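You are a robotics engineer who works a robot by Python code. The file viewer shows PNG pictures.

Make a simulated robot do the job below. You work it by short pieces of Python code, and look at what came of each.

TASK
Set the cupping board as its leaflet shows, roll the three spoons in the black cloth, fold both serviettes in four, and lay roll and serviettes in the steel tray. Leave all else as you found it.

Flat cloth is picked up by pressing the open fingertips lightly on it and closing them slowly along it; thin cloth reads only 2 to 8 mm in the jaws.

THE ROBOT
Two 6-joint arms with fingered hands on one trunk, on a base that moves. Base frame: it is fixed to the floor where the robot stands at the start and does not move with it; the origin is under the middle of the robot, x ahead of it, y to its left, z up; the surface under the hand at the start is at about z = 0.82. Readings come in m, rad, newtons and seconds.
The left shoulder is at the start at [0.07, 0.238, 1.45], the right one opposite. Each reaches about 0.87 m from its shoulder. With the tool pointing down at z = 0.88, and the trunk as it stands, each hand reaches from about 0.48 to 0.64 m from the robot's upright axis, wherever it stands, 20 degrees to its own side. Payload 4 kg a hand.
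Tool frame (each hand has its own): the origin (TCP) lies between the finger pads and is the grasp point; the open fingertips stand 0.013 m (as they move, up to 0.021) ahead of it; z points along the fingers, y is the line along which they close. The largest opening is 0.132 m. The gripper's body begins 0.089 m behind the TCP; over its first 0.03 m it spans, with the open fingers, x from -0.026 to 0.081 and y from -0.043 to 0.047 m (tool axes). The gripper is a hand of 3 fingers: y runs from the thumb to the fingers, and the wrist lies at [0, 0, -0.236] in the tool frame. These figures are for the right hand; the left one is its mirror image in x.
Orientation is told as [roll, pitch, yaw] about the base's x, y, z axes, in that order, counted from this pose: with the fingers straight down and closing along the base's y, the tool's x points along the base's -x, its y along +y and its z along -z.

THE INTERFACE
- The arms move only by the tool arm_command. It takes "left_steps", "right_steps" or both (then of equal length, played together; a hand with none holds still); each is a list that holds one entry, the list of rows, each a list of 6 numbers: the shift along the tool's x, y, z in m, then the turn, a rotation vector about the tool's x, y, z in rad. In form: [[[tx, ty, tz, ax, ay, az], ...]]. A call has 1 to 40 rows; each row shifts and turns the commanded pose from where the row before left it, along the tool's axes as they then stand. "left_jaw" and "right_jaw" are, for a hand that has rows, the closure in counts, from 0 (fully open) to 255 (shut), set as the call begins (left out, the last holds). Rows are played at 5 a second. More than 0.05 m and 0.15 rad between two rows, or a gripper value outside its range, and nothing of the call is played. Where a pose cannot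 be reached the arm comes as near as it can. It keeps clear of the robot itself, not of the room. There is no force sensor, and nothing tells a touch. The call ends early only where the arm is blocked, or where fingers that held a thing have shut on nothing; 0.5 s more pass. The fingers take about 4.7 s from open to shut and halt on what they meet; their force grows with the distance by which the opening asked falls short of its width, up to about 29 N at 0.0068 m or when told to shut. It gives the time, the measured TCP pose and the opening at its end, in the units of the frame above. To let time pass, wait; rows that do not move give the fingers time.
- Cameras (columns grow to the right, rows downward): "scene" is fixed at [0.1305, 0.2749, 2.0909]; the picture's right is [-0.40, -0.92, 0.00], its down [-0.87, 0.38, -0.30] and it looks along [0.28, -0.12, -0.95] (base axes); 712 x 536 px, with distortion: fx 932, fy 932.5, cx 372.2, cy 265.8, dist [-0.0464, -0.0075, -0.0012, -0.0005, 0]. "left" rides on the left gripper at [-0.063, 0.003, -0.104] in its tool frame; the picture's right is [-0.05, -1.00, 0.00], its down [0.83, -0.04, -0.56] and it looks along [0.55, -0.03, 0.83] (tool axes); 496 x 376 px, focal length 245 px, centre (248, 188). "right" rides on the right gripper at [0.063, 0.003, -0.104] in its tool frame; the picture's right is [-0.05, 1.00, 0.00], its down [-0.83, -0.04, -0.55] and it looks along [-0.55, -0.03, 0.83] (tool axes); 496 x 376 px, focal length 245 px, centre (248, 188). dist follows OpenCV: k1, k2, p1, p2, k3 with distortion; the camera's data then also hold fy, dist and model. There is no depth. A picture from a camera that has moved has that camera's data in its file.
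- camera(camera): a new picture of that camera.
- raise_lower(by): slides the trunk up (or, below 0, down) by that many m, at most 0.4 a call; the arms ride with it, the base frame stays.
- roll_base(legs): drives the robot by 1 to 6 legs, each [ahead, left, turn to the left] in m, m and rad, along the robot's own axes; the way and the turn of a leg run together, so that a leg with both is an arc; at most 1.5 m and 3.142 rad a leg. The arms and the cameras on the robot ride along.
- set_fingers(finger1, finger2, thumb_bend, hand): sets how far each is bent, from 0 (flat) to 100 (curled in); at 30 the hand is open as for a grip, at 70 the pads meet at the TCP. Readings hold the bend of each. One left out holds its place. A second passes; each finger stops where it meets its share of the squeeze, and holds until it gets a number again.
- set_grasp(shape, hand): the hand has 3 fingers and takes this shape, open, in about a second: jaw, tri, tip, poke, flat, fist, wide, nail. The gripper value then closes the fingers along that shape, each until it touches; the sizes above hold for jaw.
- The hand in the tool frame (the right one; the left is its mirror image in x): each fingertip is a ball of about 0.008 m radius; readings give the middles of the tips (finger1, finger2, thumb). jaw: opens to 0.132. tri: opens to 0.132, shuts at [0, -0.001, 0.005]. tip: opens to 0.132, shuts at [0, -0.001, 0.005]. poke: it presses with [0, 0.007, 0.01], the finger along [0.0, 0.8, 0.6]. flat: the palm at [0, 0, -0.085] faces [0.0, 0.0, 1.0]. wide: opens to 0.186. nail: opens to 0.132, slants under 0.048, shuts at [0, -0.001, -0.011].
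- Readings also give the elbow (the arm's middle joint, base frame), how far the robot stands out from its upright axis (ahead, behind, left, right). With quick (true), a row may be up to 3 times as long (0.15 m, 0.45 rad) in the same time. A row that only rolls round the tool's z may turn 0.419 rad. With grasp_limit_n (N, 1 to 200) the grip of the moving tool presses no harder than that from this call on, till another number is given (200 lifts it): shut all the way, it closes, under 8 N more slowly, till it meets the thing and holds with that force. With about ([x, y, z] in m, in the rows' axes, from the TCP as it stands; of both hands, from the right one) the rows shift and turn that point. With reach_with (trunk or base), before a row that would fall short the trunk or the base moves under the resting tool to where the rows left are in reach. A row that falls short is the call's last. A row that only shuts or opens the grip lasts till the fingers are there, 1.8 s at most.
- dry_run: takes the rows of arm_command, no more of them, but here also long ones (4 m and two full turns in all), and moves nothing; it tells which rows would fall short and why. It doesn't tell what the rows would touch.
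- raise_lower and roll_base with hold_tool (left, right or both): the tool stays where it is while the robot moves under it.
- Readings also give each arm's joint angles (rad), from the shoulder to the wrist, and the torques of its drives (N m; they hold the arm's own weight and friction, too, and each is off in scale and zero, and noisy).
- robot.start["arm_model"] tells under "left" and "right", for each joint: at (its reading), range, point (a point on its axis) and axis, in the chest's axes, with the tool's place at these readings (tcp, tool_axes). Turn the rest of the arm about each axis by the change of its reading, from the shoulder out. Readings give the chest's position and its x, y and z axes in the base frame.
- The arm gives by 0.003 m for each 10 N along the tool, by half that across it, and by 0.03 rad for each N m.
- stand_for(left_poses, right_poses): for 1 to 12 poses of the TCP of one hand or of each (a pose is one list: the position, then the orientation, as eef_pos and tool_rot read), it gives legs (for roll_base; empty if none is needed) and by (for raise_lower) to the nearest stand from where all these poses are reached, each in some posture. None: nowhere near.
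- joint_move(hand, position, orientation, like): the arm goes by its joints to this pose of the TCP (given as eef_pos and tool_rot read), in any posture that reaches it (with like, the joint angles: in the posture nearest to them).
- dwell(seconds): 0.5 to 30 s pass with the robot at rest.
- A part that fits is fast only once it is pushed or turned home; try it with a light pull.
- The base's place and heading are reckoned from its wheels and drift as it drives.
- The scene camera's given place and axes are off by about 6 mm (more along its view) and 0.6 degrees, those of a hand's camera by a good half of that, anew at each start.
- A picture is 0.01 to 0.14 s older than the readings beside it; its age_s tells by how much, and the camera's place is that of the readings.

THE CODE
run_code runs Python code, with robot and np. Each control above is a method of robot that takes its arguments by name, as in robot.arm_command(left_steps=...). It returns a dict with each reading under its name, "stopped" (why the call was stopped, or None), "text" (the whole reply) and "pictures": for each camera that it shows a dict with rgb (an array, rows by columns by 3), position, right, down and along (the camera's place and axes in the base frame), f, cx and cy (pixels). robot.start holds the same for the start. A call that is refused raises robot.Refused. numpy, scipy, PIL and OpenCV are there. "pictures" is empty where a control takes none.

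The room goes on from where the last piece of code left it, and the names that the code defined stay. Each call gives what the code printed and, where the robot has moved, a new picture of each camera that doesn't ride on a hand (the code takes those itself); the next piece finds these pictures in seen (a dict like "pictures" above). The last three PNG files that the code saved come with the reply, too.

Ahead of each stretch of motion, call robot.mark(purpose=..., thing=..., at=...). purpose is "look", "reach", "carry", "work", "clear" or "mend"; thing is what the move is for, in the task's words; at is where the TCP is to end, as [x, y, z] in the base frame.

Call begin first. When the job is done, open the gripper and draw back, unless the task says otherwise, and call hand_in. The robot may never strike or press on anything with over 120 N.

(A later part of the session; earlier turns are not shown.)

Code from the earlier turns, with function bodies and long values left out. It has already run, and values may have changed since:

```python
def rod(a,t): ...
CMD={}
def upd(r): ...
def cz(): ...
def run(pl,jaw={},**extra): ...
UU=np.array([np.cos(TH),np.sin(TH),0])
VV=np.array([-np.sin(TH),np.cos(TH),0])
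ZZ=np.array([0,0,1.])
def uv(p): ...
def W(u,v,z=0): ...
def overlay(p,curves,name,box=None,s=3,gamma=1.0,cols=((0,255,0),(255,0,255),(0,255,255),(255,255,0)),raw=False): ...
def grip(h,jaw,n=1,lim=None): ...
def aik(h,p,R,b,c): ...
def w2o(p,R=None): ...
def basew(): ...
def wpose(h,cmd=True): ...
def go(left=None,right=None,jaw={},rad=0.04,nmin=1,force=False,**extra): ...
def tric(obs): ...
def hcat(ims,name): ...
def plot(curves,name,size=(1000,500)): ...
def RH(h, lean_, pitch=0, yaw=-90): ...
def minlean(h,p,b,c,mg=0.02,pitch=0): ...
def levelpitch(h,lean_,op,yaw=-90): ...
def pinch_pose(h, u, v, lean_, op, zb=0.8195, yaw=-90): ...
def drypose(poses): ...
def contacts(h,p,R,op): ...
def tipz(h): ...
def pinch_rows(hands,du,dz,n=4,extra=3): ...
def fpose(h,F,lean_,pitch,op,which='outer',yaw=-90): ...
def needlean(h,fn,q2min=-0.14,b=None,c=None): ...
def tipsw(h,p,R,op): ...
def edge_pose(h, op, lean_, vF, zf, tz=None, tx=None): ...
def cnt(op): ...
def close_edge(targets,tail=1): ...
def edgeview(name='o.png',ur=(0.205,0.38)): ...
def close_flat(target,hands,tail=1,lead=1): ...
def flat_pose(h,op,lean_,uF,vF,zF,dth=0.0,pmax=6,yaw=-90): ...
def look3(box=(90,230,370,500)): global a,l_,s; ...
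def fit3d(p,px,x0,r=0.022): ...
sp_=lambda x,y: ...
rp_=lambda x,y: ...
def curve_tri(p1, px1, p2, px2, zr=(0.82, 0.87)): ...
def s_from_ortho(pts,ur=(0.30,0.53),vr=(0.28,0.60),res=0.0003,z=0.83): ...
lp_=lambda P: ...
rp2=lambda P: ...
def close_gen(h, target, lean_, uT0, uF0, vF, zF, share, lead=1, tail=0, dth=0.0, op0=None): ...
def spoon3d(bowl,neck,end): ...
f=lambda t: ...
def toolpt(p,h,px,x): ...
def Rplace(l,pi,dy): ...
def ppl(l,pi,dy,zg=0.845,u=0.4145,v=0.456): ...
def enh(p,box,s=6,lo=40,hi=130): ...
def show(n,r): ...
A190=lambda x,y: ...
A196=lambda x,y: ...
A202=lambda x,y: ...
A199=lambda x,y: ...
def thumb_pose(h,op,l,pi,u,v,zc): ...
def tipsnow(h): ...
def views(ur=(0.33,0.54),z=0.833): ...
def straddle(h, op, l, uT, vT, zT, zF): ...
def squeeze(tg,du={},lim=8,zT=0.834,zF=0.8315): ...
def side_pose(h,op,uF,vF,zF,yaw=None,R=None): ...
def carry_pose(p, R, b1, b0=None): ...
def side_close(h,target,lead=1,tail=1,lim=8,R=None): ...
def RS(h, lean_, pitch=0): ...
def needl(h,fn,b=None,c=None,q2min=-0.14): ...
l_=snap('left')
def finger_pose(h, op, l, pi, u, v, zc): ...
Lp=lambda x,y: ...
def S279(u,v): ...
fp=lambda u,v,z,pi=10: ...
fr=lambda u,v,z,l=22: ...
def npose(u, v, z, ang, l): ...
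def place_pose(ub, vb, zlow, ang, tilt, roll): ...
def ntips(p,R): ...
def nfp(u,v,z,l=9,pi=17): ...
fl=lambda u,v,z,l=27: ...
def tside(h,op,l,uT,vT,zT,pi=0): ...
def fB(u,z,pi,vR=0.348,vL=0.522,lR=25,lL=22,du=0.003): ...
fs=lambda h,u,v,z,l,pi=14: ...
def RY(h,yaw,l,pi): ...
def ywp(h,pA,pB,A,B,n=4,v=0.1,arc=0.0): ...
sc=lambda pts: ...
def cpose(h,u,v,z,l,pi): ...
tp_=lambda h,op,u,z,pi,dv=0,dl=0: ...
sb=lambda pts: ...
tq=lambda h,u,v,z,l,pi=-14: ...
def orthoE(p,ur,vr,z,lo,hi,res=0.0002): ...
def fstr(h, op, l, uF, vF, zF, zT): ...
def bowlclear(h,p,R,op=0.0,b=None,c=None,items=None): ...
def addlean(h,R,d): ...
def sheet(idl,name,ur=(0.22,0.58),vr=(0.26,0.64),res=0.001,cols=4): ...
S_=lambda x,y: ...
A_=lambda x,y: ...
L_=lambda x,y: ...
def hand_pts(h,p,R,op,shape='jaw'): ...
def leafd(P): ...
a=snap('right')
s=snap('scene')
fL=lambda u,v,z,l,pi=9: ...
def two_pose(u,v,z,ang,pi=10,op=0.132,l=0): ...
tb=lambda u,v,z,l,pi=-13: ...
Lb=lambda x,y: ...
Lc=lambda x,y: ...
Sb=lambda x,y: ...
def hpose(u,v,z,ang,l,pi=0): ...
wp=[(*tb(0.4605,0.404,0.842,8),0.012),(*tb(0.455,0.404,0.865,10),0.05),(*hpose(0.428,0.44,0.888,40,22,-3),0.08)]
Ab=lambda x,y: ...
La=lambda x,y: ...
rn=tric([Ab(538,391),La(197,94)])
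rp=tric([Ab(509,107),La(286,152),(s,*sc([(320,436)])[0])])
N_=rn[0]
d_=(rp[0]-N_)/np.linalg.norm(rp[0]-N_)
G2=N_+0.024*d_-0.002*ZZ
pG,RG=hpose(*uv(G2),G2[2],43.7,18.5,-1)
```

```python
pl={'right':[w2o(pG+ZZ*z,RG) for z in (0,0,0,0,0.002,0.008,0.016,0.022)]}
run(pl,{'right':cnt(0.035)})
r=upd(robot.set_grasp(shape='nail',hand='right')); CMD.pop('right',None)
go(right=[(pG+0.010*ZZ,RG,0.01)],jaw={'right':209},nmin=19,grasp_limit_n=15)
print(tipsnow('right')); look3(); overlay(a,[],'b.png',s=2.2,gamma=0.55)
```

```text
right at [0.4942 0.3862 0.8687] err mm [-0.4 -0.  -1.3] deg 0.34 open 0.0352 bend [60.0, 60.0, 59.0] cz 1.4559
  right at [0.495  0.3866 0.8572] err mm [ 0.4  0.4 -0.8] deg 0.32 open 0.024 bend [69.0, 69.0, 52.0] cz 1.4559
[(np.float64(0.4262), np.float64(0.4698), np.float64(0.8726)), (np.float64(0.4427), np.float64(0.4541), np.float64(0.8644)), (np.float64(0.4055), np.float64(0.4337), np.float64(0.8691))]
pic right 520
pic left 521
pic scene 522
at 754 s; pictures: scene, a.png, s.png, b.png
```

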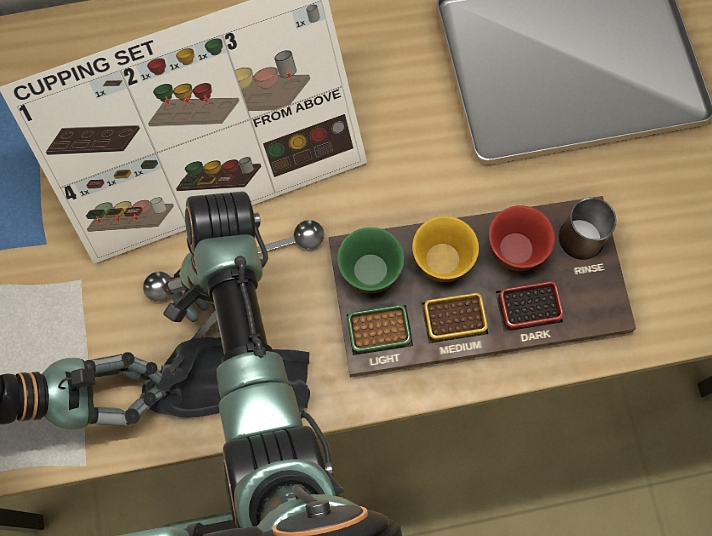

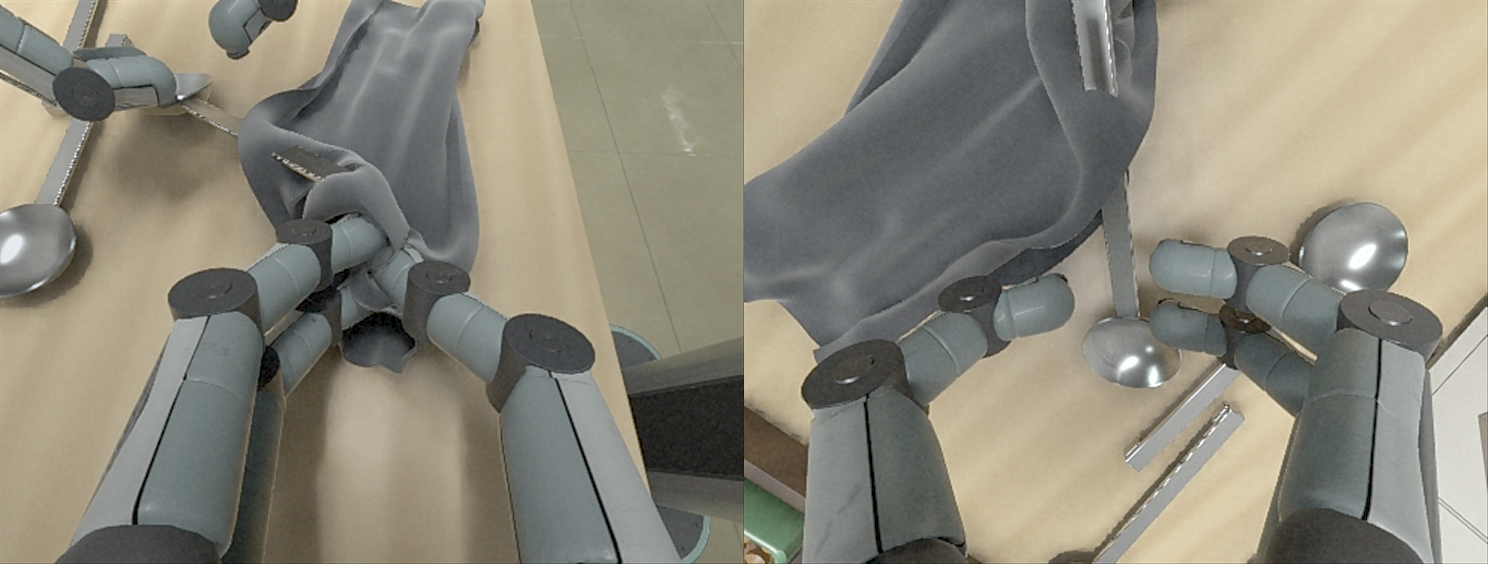

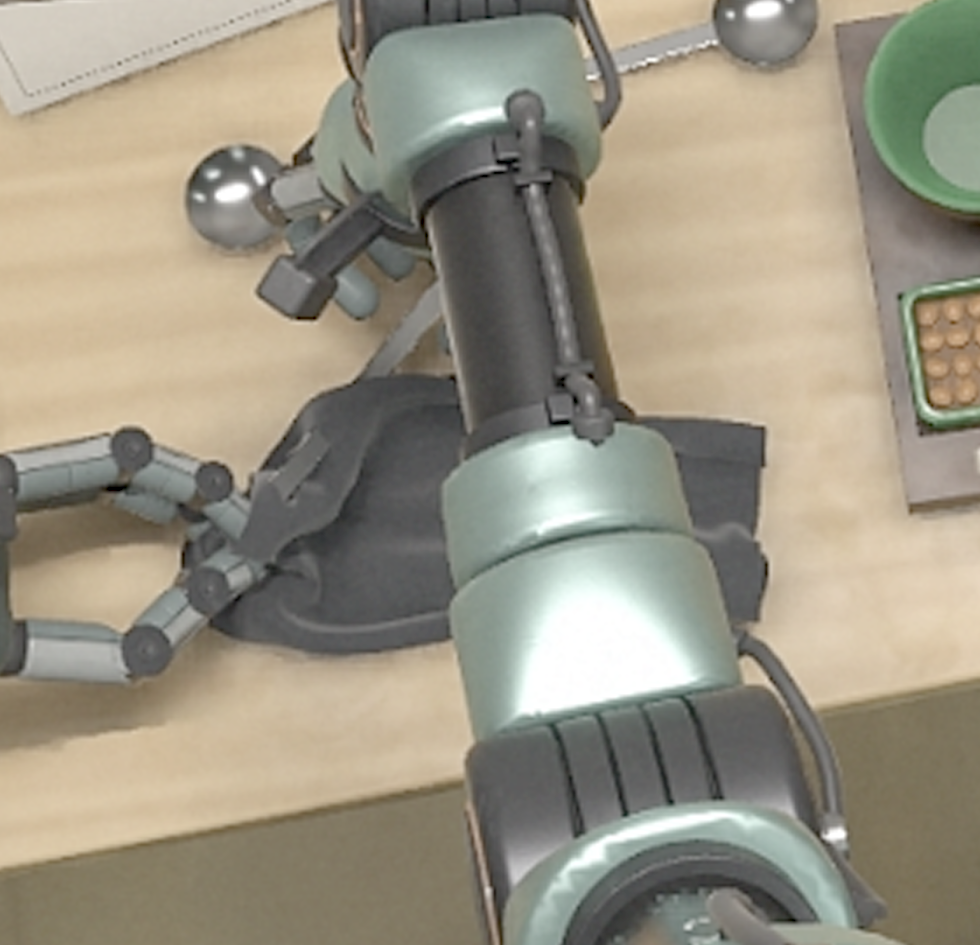

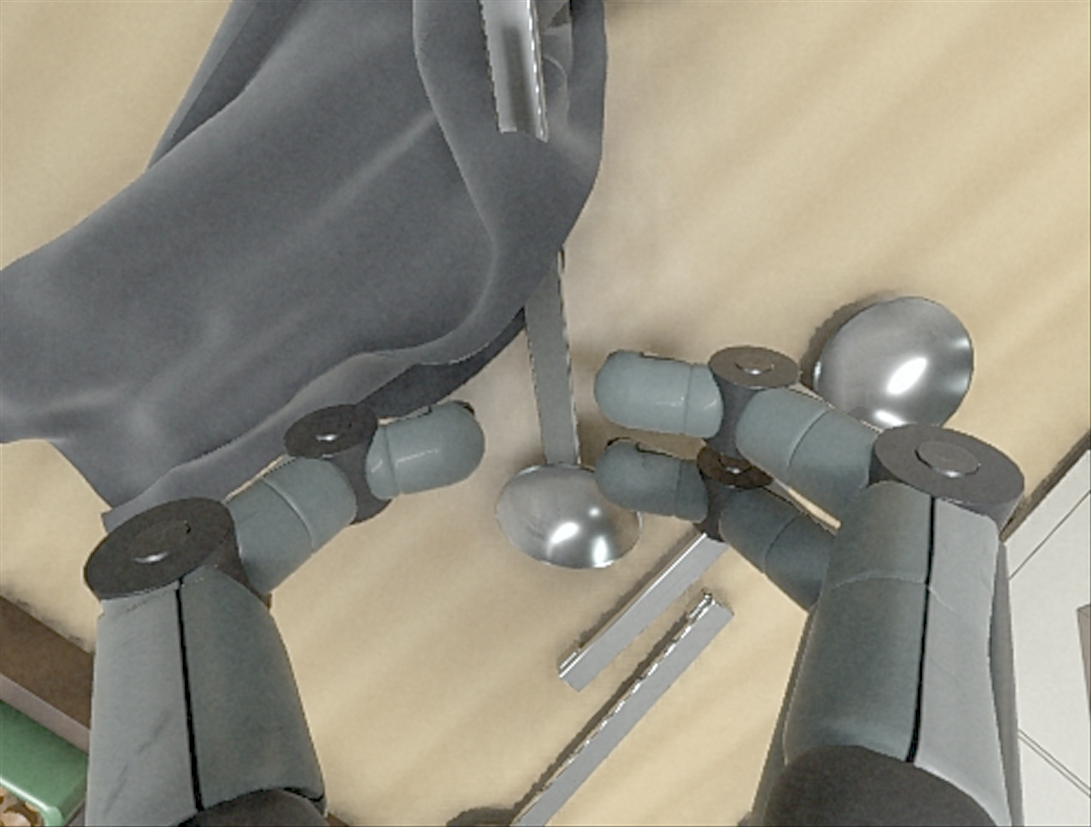

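```python
Ab=lambda x,y:(a,x/2.2,y/2.2); La=lambda x,y:(l_,x/1.5,y/1.5)
rn=tric([Ab(562,463),La(189,99)]); show('neck',rn)
rp=tric([Ab(523,133),La(286,151),(s,*sc([(320,440)])[0])]); show('pierce',rp)
N_=rn[0]; d_=(rp[0]-N_)/np.linalg.norm(rp[0]-N_); angS=np.degrees(np.arctan2(-d_@UU,d_@VV)); tiltS=np.degrees(np.arcsin(d_[2])); print('ang',angS,'tilt',tiltS)
G2=N_+0.024*d_-0.0015*ZZ; print(uv(G2),G2[2])
def npose2(u,v,z,ang,l,pi=0):
    R=rod(ZZ,np.radians(ang))@RH('right',l,pi); return W(u,v,z)+0.0113*R[:,2],R
pG,RG=npose2(*uv(G2),G2[2],angS,tiltS+1,-3); print(aik('right',pG,RG,basew(),cz()).round(2))
hcat([overlay(k,[[N_+t*d_ for t in np.arange(0,0.118,0.004)]],None,s=1.6,gamma=0.55) for k in (l_,a)],'a.png')
```

```text
neck [0.4361 0.4408] 0.8394 [0.0002 0.0002]
pierce [0.3783 0.4929] 0.8635 [0.0007 0.0008 0.0013]
ang 47.95064665148008 tilt 17.190906032048435
[0.4191 0.4561] 0.8450108218233338
[ 0.28 -0.15  0.    1.05  0.11 -1.52 -0.81]
at 754 s; pictures: a.png
```

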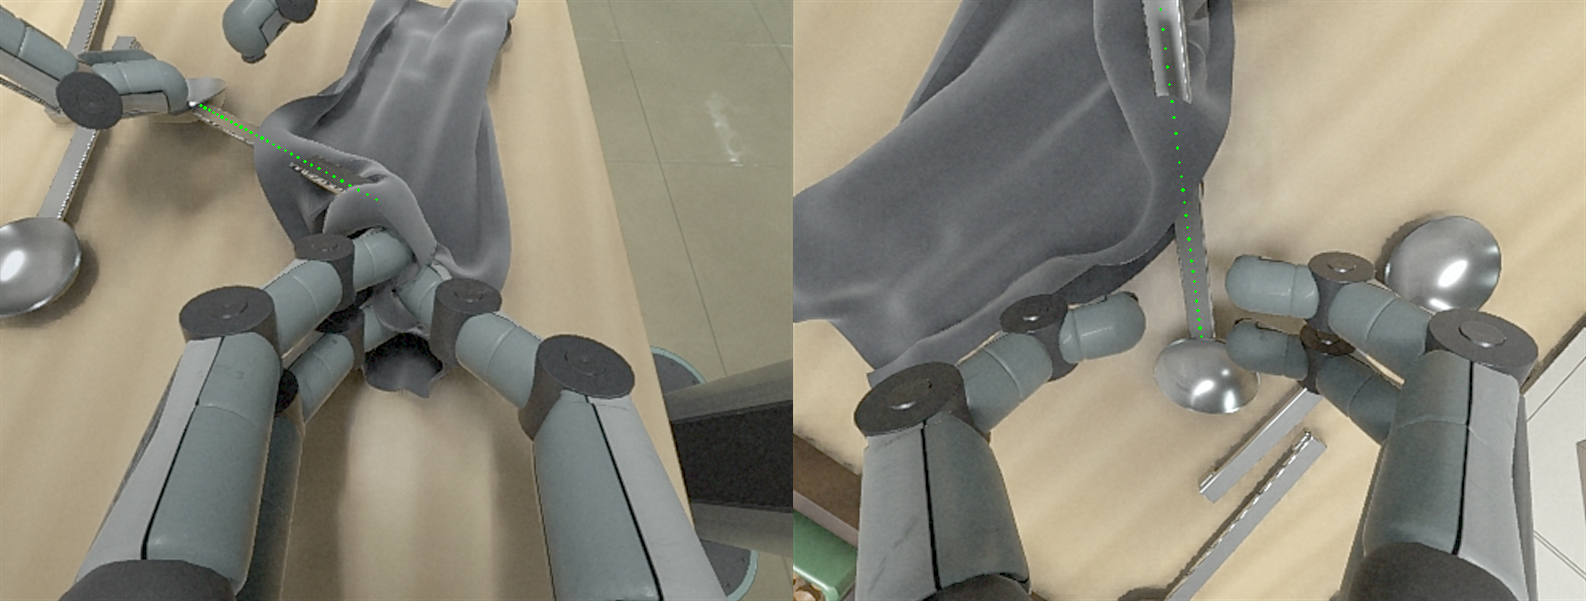

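```python
pG,RG=npose2(*uv(G2),G2[2]+0.0005,angS,tiltS+1,-7)
go(right=[(pG-0.010*RG[:,2],RG,0.05),(pG,RG,0.03)],rad=0.004)
grip('right',255,1,lim=12)
print(tipsnow('right')); look3()
```

```text
right at [0.4954 0.3943 0.834 ] err mm [ 0.4  0.1 -0.9] deg 0.28 open 0.024 bend [69.0, 69.0, 52.0] cz 1.4559
 grip right t 761.1 open 0.0059 bend [74.0, 74.0, 90.0] tips [[0.0122, 0.0096, -0.0109], [-0.0109, 0.0092, -0.0117], [-0.0005, -0.0133, -0.0132]] None
[(np.float64(0.4165), np.float64(0.4707), np.float64(0.8501)), (np.float64(0.4332), np.float64(0.4562), np.float64(0.8436)), (np.float64(0.4109), np.float64(0.4455), np.float64(0.8455))]
pic right 523
pic left 524
pic scene 525
at 763 s; pictures: scene, a.png, s.png
```

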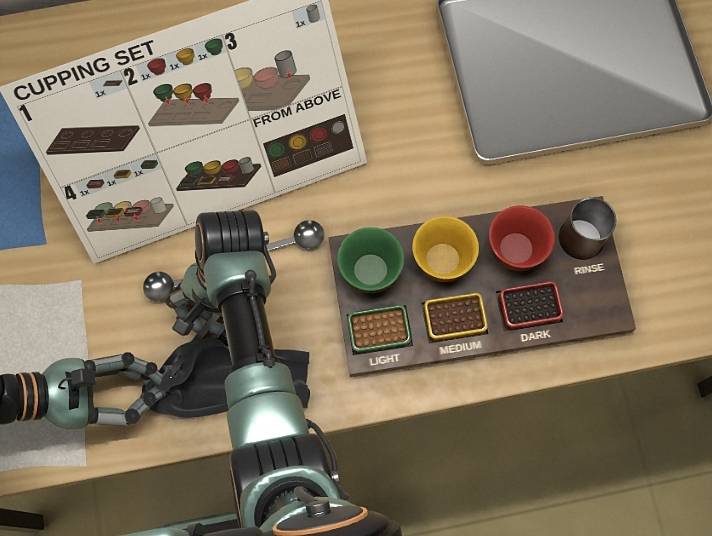

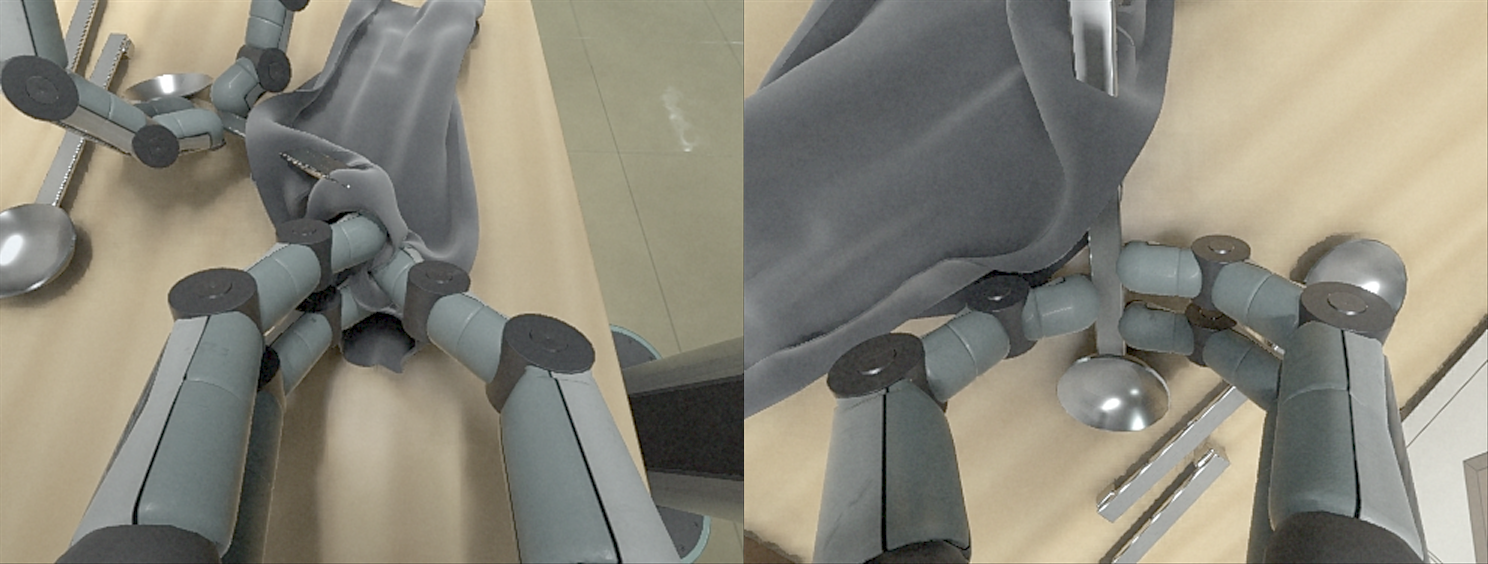

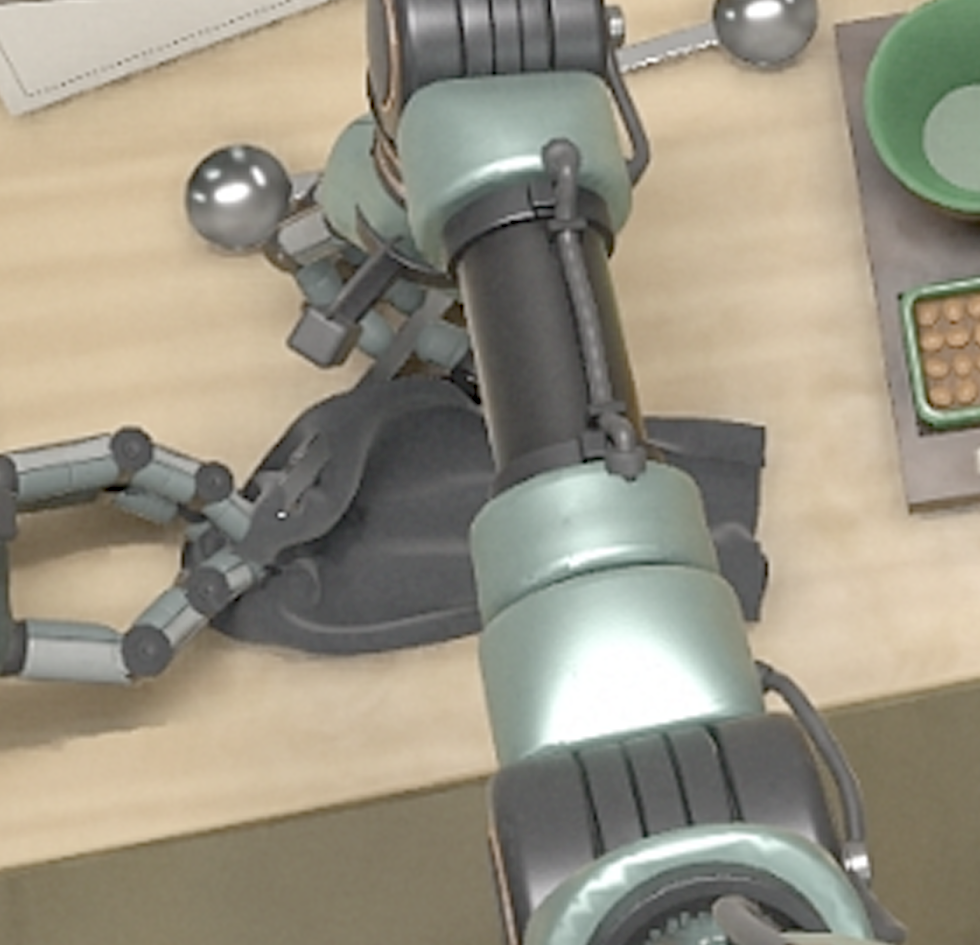

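```python
pL0,RL0=wpose('left'); gz=G2[2]+0.0005; gu,gv=uv(G2)
robot.mark(purpose='mend',thing='spoon 2 (free its tip from the cloth)',at=[float(x) for x in w2o(npose2(gu+0.004,gv+0.003,gz+0.012,angS-8,tiltS+4,-7)[0])])
go(left=[(pL0-0.008*ZZ-0.012*UU,RL0,0.012)],right=[(*npose2(gu+0.004,gv+0.003,gz+0.010,angS-7,tiltS+4,-7),0.012)],nmin=6)
print(tipsnow('right')); look3(); overlay(l_,[],'b.png',box=(60,40,400,300),s=3.5,gamma=0.5)
```

```text
left at [0.4233 0.4838 0.847 ] err mm [ 0.2 -0.6 -0. ] deg 0.21 open 0.0 bend [70.0, 71.0, 70.0] cz 1.4559
  right at [0.4998 0.3972 0.8443] err mm [ 0.3  0.1 -0.8] deg 0.31 open 0.0024 bend [75.0, 75.0, 88.0] cz 1.4559
[(np.float64(0.4208), np.float64(0.4717), np.float64(0.8621)), (np.float64(0.4363), np.float64(0.4546), np.float64(0.8526)), (np.float64(0.4135), np.float64(0.4509), np.float64(0.8542))]
pic right 526
pic left 527
pic scene 528
at 766 s; pictures: scene, a.png, s.png, b.png
```

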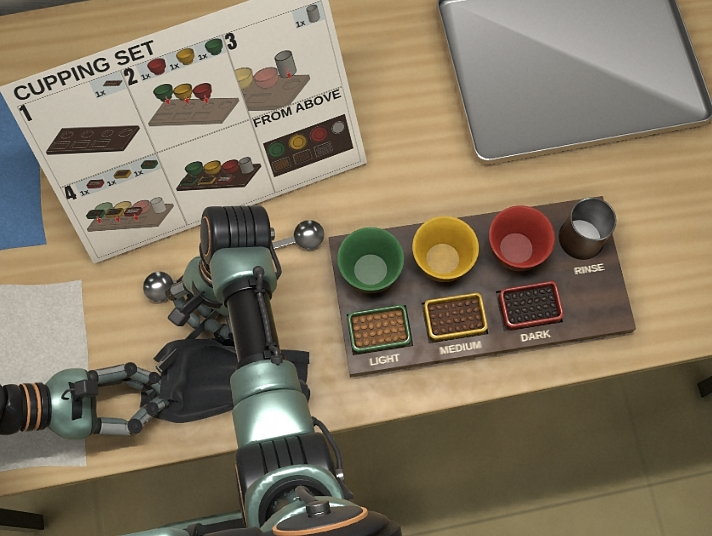

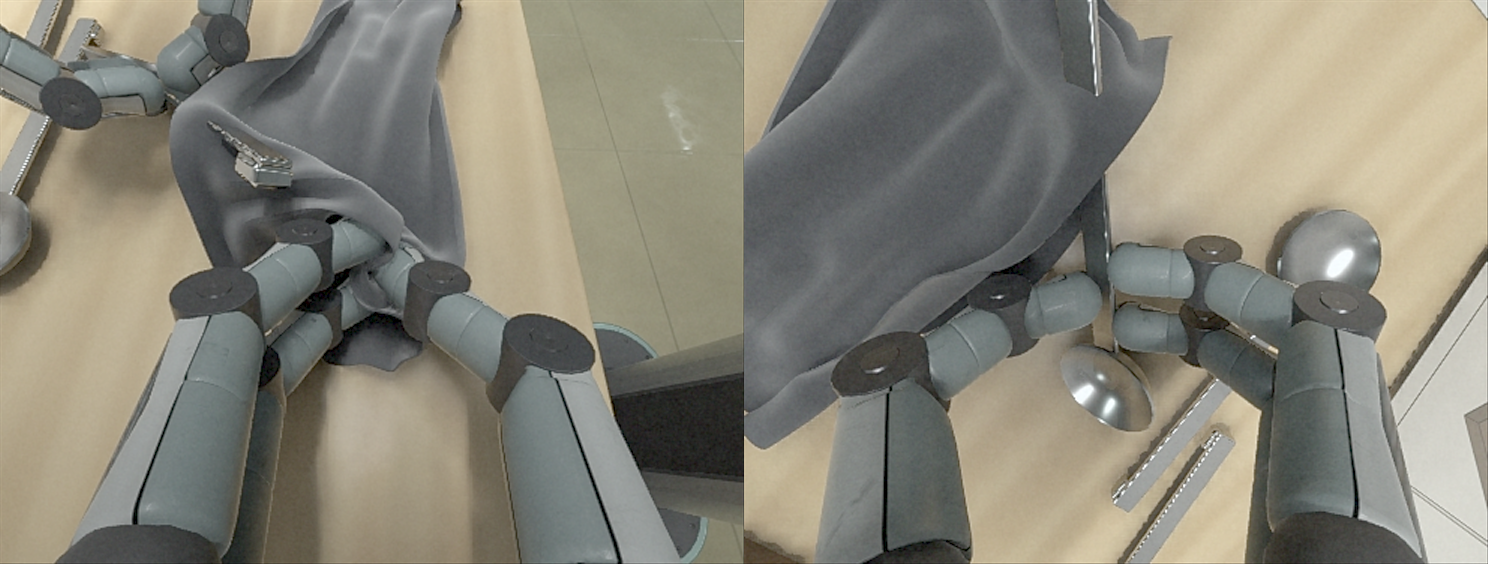

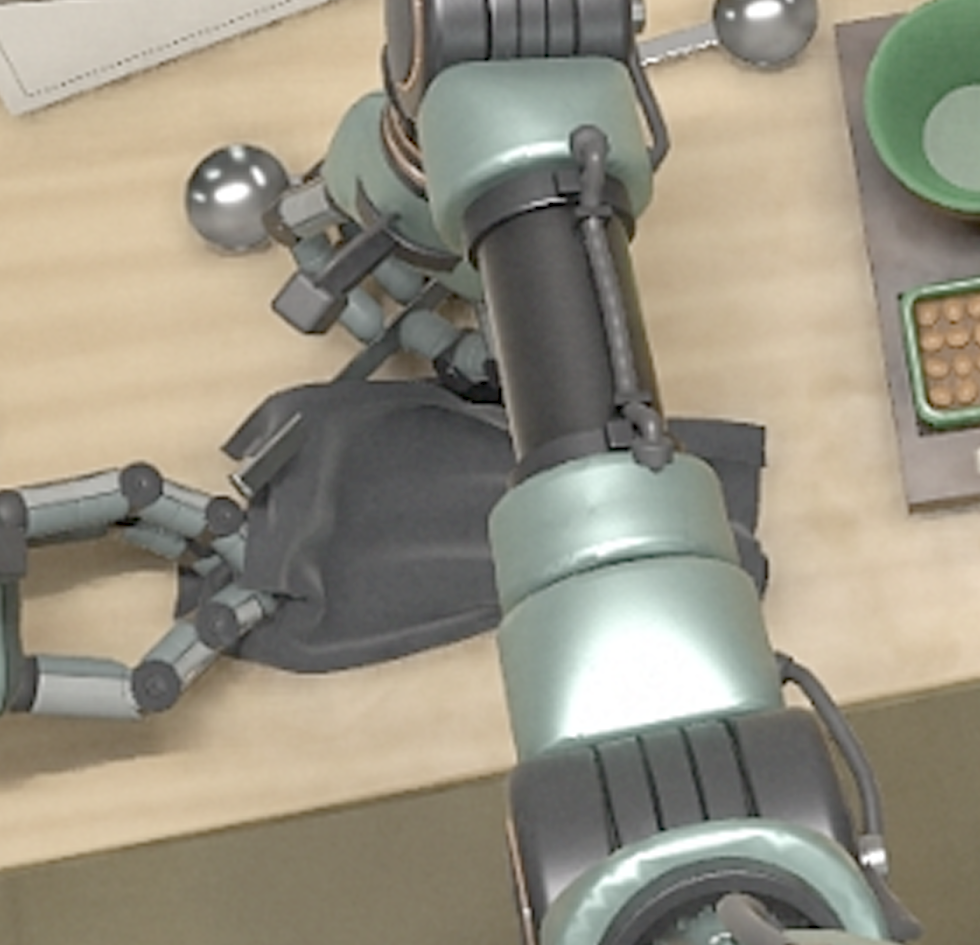

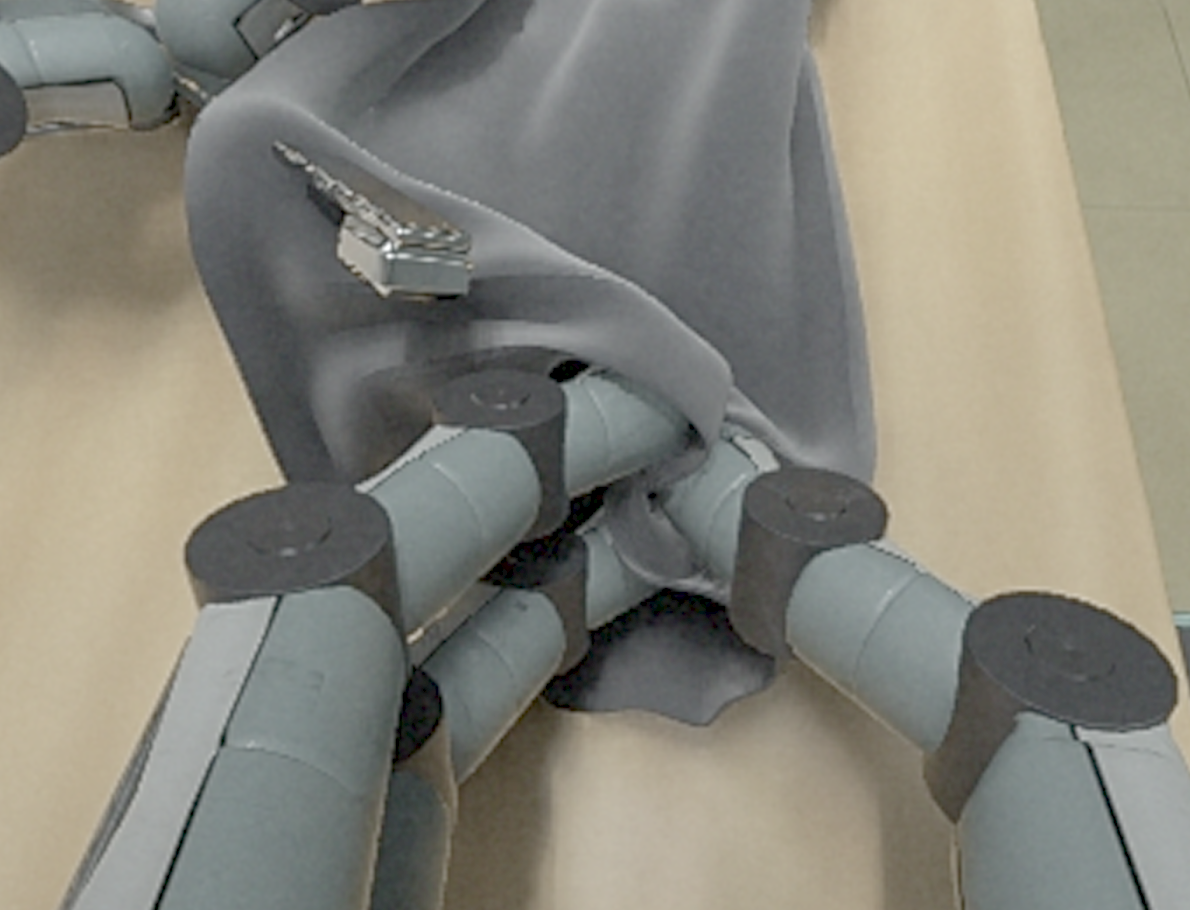

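```python
wp=[(*npose2(0.440,0.458,gz+0.012,22,tiltS+3,-3),0.015)]
print(aik('right',*wp[0][:2],basew(),cz()).round(2))
go(right=wp,nmin=8)
print(tipsnow('right')); look3(); overlay(l_,[],'b.png',box=(0,40,400,300),s=3,gamma=0.5)
```

```text
[ 0.24 -0.12  0.    1.14  0.23 -1.46 -0.39]
  right at [0.5163 0.393  0.8457] err mm [-0.5 -0.  -1.2] deg 0.35 open 0.0 bend [76.0, 75.0, 88.0] cz 1.4559
[(np.float64(0.4399), np.float64(0.4697), np.float64(0.8626)), (np.float64(0.4511), np.float64(0.4499), np.float64(0.8534)), (np.float64(0.4282), np.float64(0.4533), np.float64(0.8571))]
pic right 529
pic left 530
pic scene 531
at 773 s; pictures: scene, a.png, s.png, b.png
```

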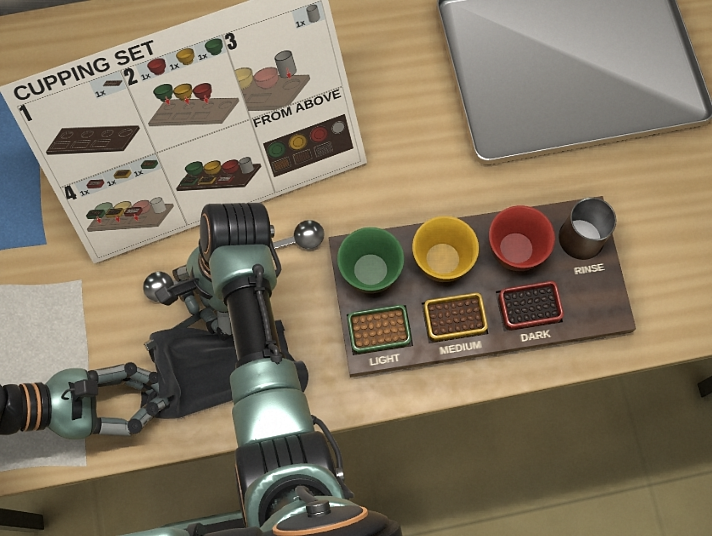

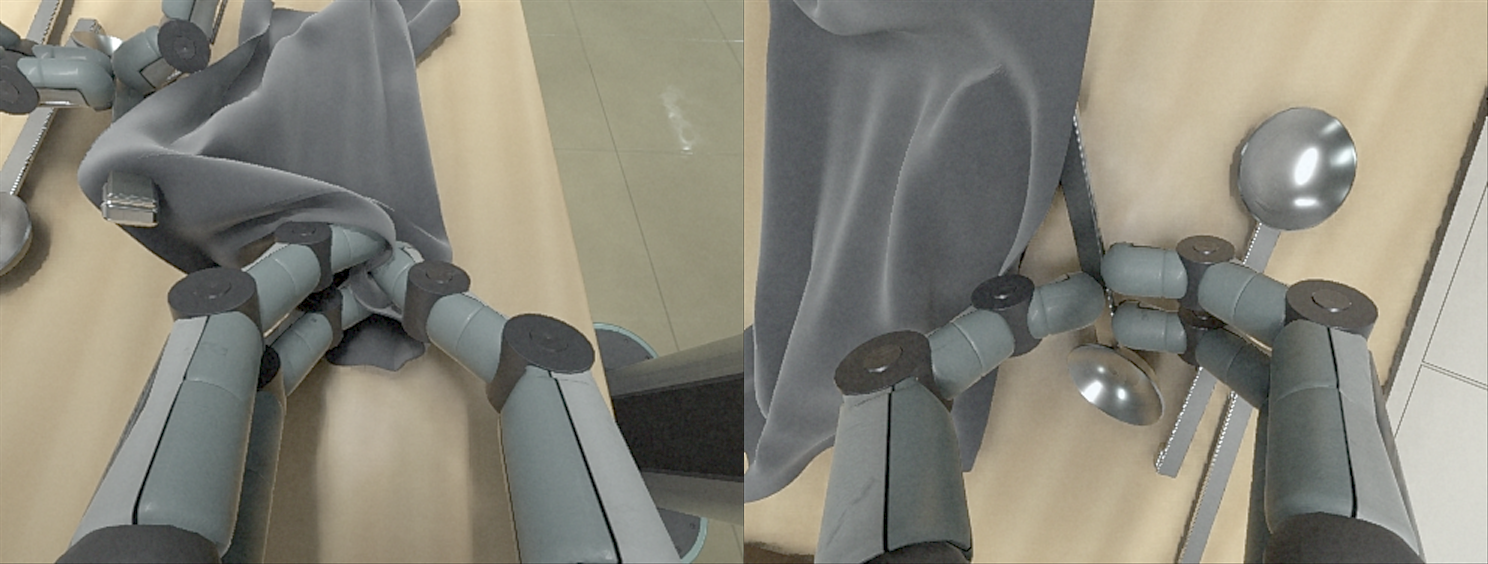

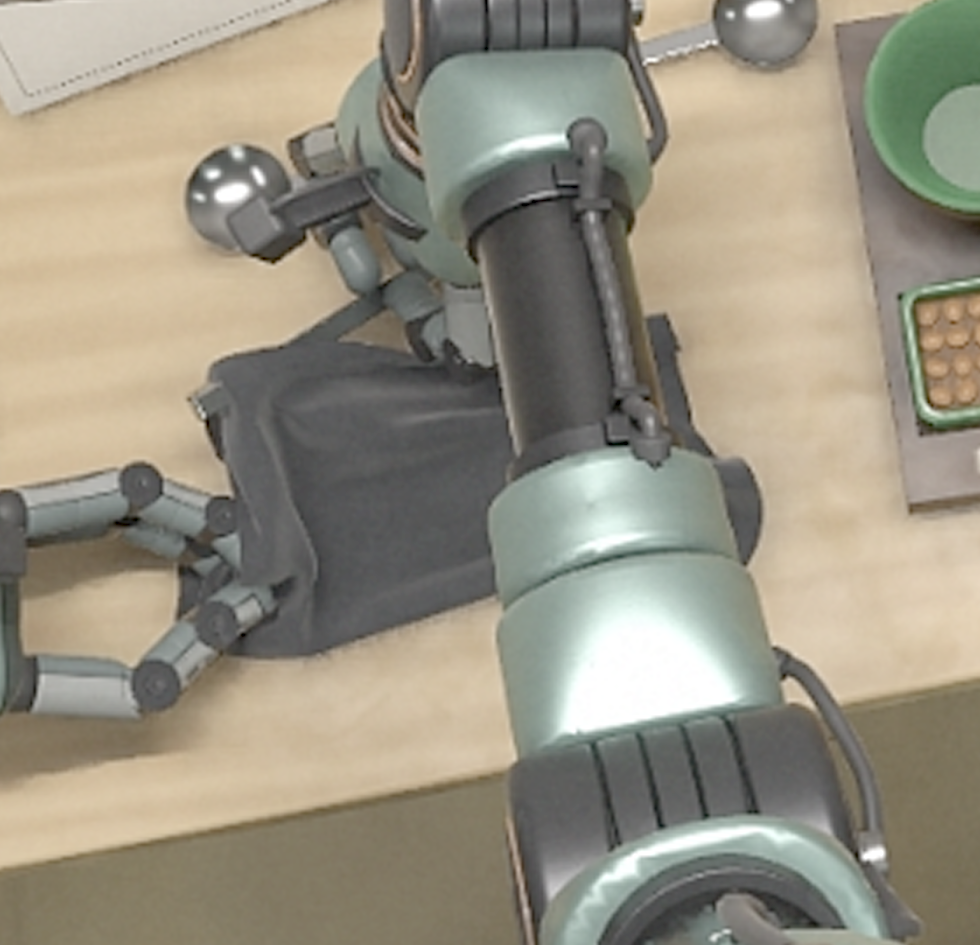

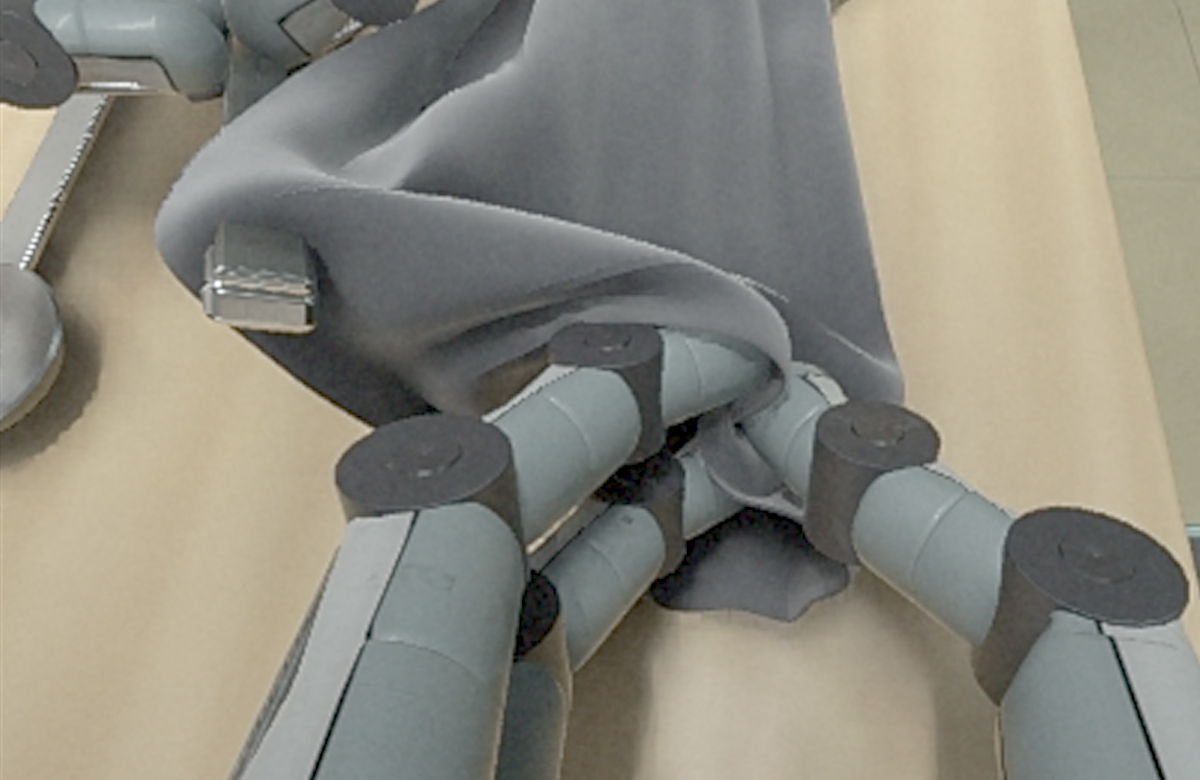

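```python
Lc=lambda x,y:(l_,x/3,40+y/3); Sb=lambda x,y:(s,*sc([(x,y)])[0])
r1=tric([Sb(193,400),Lc(213,272)]); r2=tric([Sb(203,416),Lc(311,274)]); show('far',r1); show('near',r2)
TIP=(r1[0]+r2[0])/2; e_=r1[0]-r2[0]; print('roll',np.degrees(np.arcsin(e_[2]/np.linalg.norm(e_))))
pw,Rw_=wpose('right',False); Gw=pw+Rw_@np.array([0,0,-0.0125]); dd=(TIP-Gw); print('len',np.linalg.norm(dd),'ang',np.degrees(np.arctan2(-dd@UU,dd@VV)),'tilt',np.degrees(np.arcsin(dd[2]/np.linalg.norm(dd))))
TIPt=Rw_.T@(TIP-pw); print(TIPt, tipsnow('left'))
overlay(l_,[],'a.png',box=(30,80,190,190),s=8,gamma=0.5); overlay(s,[],'s.png',box=(135,315,225,405),s=11,gamma=0.5)
```

```text
far [0.3966 0.5351] 0.8865 [0.0012 0.0012]
near [0.3897 0.5323] 0.8821 [0.0001 0.0001]
roll 30.676237692531146
len 0.09327119769566584 ang 31.41301623788129 tilt 16.739995655878865
[ 0.0922 -0.0133 -0.0076] [(np.float64(0.3385), np.float64(0.5252), np.float64(0.8546)), (np.float64(0.3356), np.float64(0.5371), np.float64(0.8334)), (np.float64(0.3256), np.float64(0.5322), np.float64(0.8442))]
at 773 s; pictures: a.png, s.png
```

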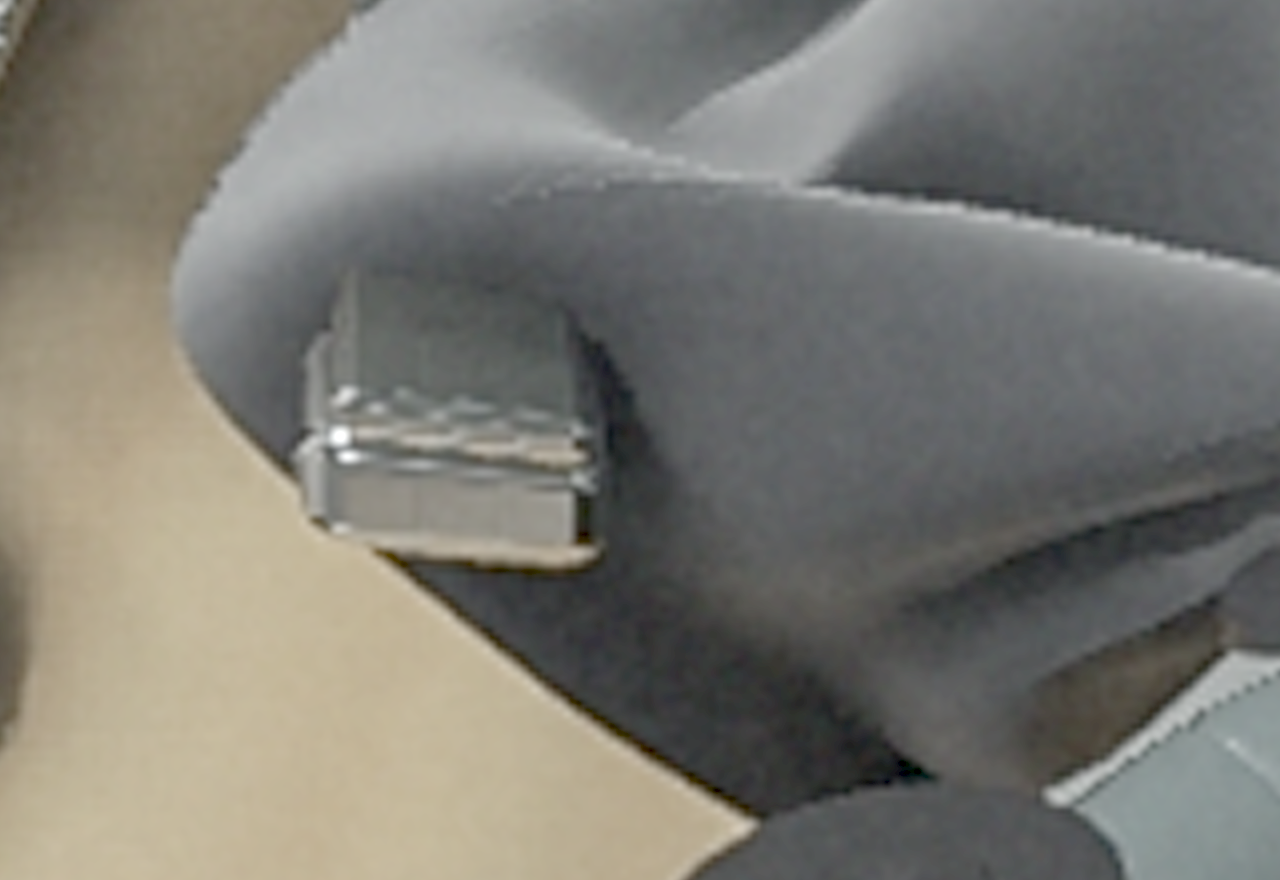

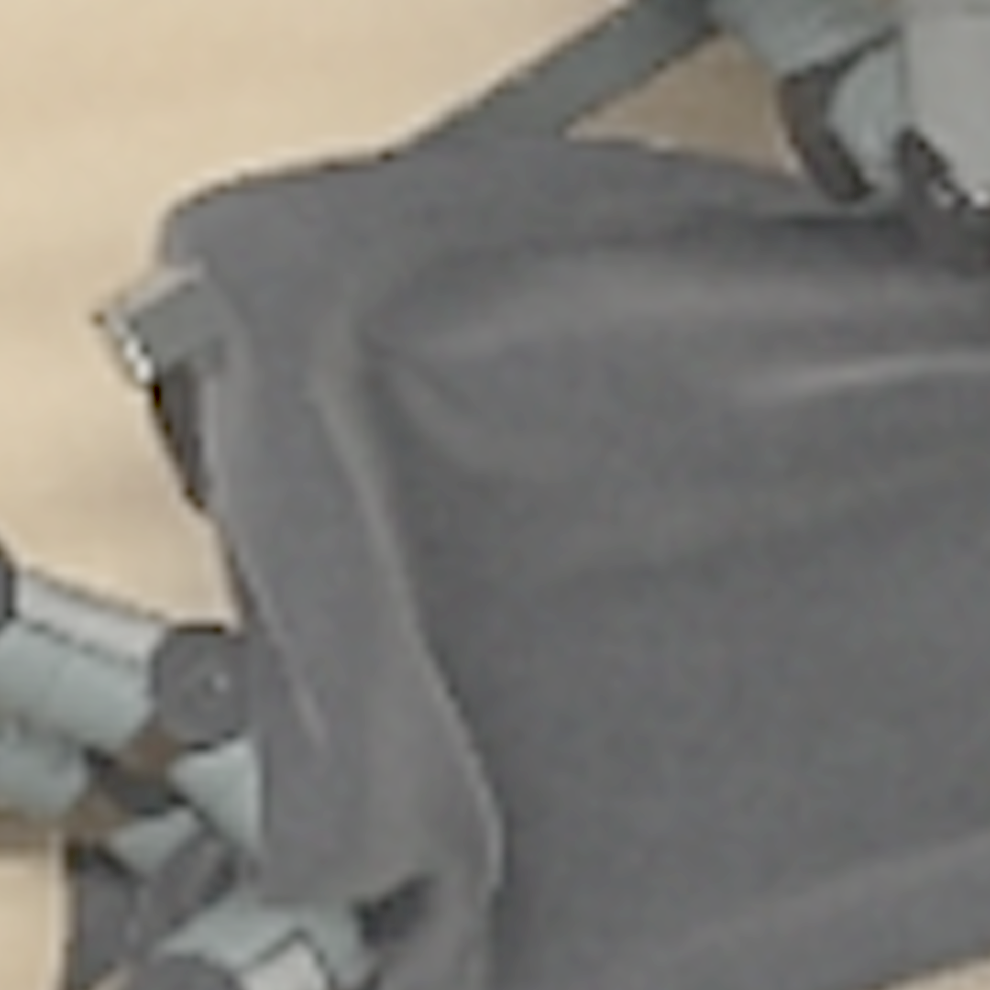

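```python
pL1,RL1=wpose('left')
pA=npose2(0.434,0.441,0.858,22,29,14); print('tip',uv(pA[0]+pA[1]@TIPt),(pA[0]+pA[1]@TIPt)[2],aik('right',*pA,basew(),cz()).round(2),np.sort(hand_pts('right',*pA,0.0,'nail')[:,2])[:3])
go(left=[(pL1+0.036*UU+0.014*VV,addlean('left',RL1,-3),0.025)],right=[(*pA,0.02)],nmin=8)
print(tipsnow('right'),tipsnow('left')); look3(); overlay(l_,[],'b.png',box=(60,0,460,260),s=3,gamma=0.5)
```

```text
tip [0.4005 0.5164] 0.9013981123906409 [ 0.55 -0.06  0.    0.62  0.35 -1.57 -0.35] [0.8499 0.8505 0.8511]
  left at [0.4603 0.4911 0.8466] err mm [-0.6 -1.2 -0.4] deg 0.13 open 0.0 bend [70.0, 71.0, 70.0] cz 1.4559
  right at [0.505  0.3775 0.8477] err mm [ 0.1 -0.6 -0.7] deg 0.13 open 0.0 bend [76.0, 75.0, 89.0] cz 1.4559
[(np.float64(0.4358), np.float64(0.4525), np.float64(0.8632)), (np.float64(0.4419), np.float64(0.4336), np.float64(0.8507)), (np.float64(0.4255), np.float64(0.4369), np.float64(0.8611))] [(np.float64(0.3745), np.float64(0.5388), np.float64(0.854)), (np.float64(0.3716), np.float64(0.5518), np.float64(0.8334)), (np.float64(0.3616), np.float64(0.5463), np.float64(0.844))]
pic right 532
pic left 533
pic scene 534
at 780 s; pictures: scene, a.png, s.png, b.png
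```

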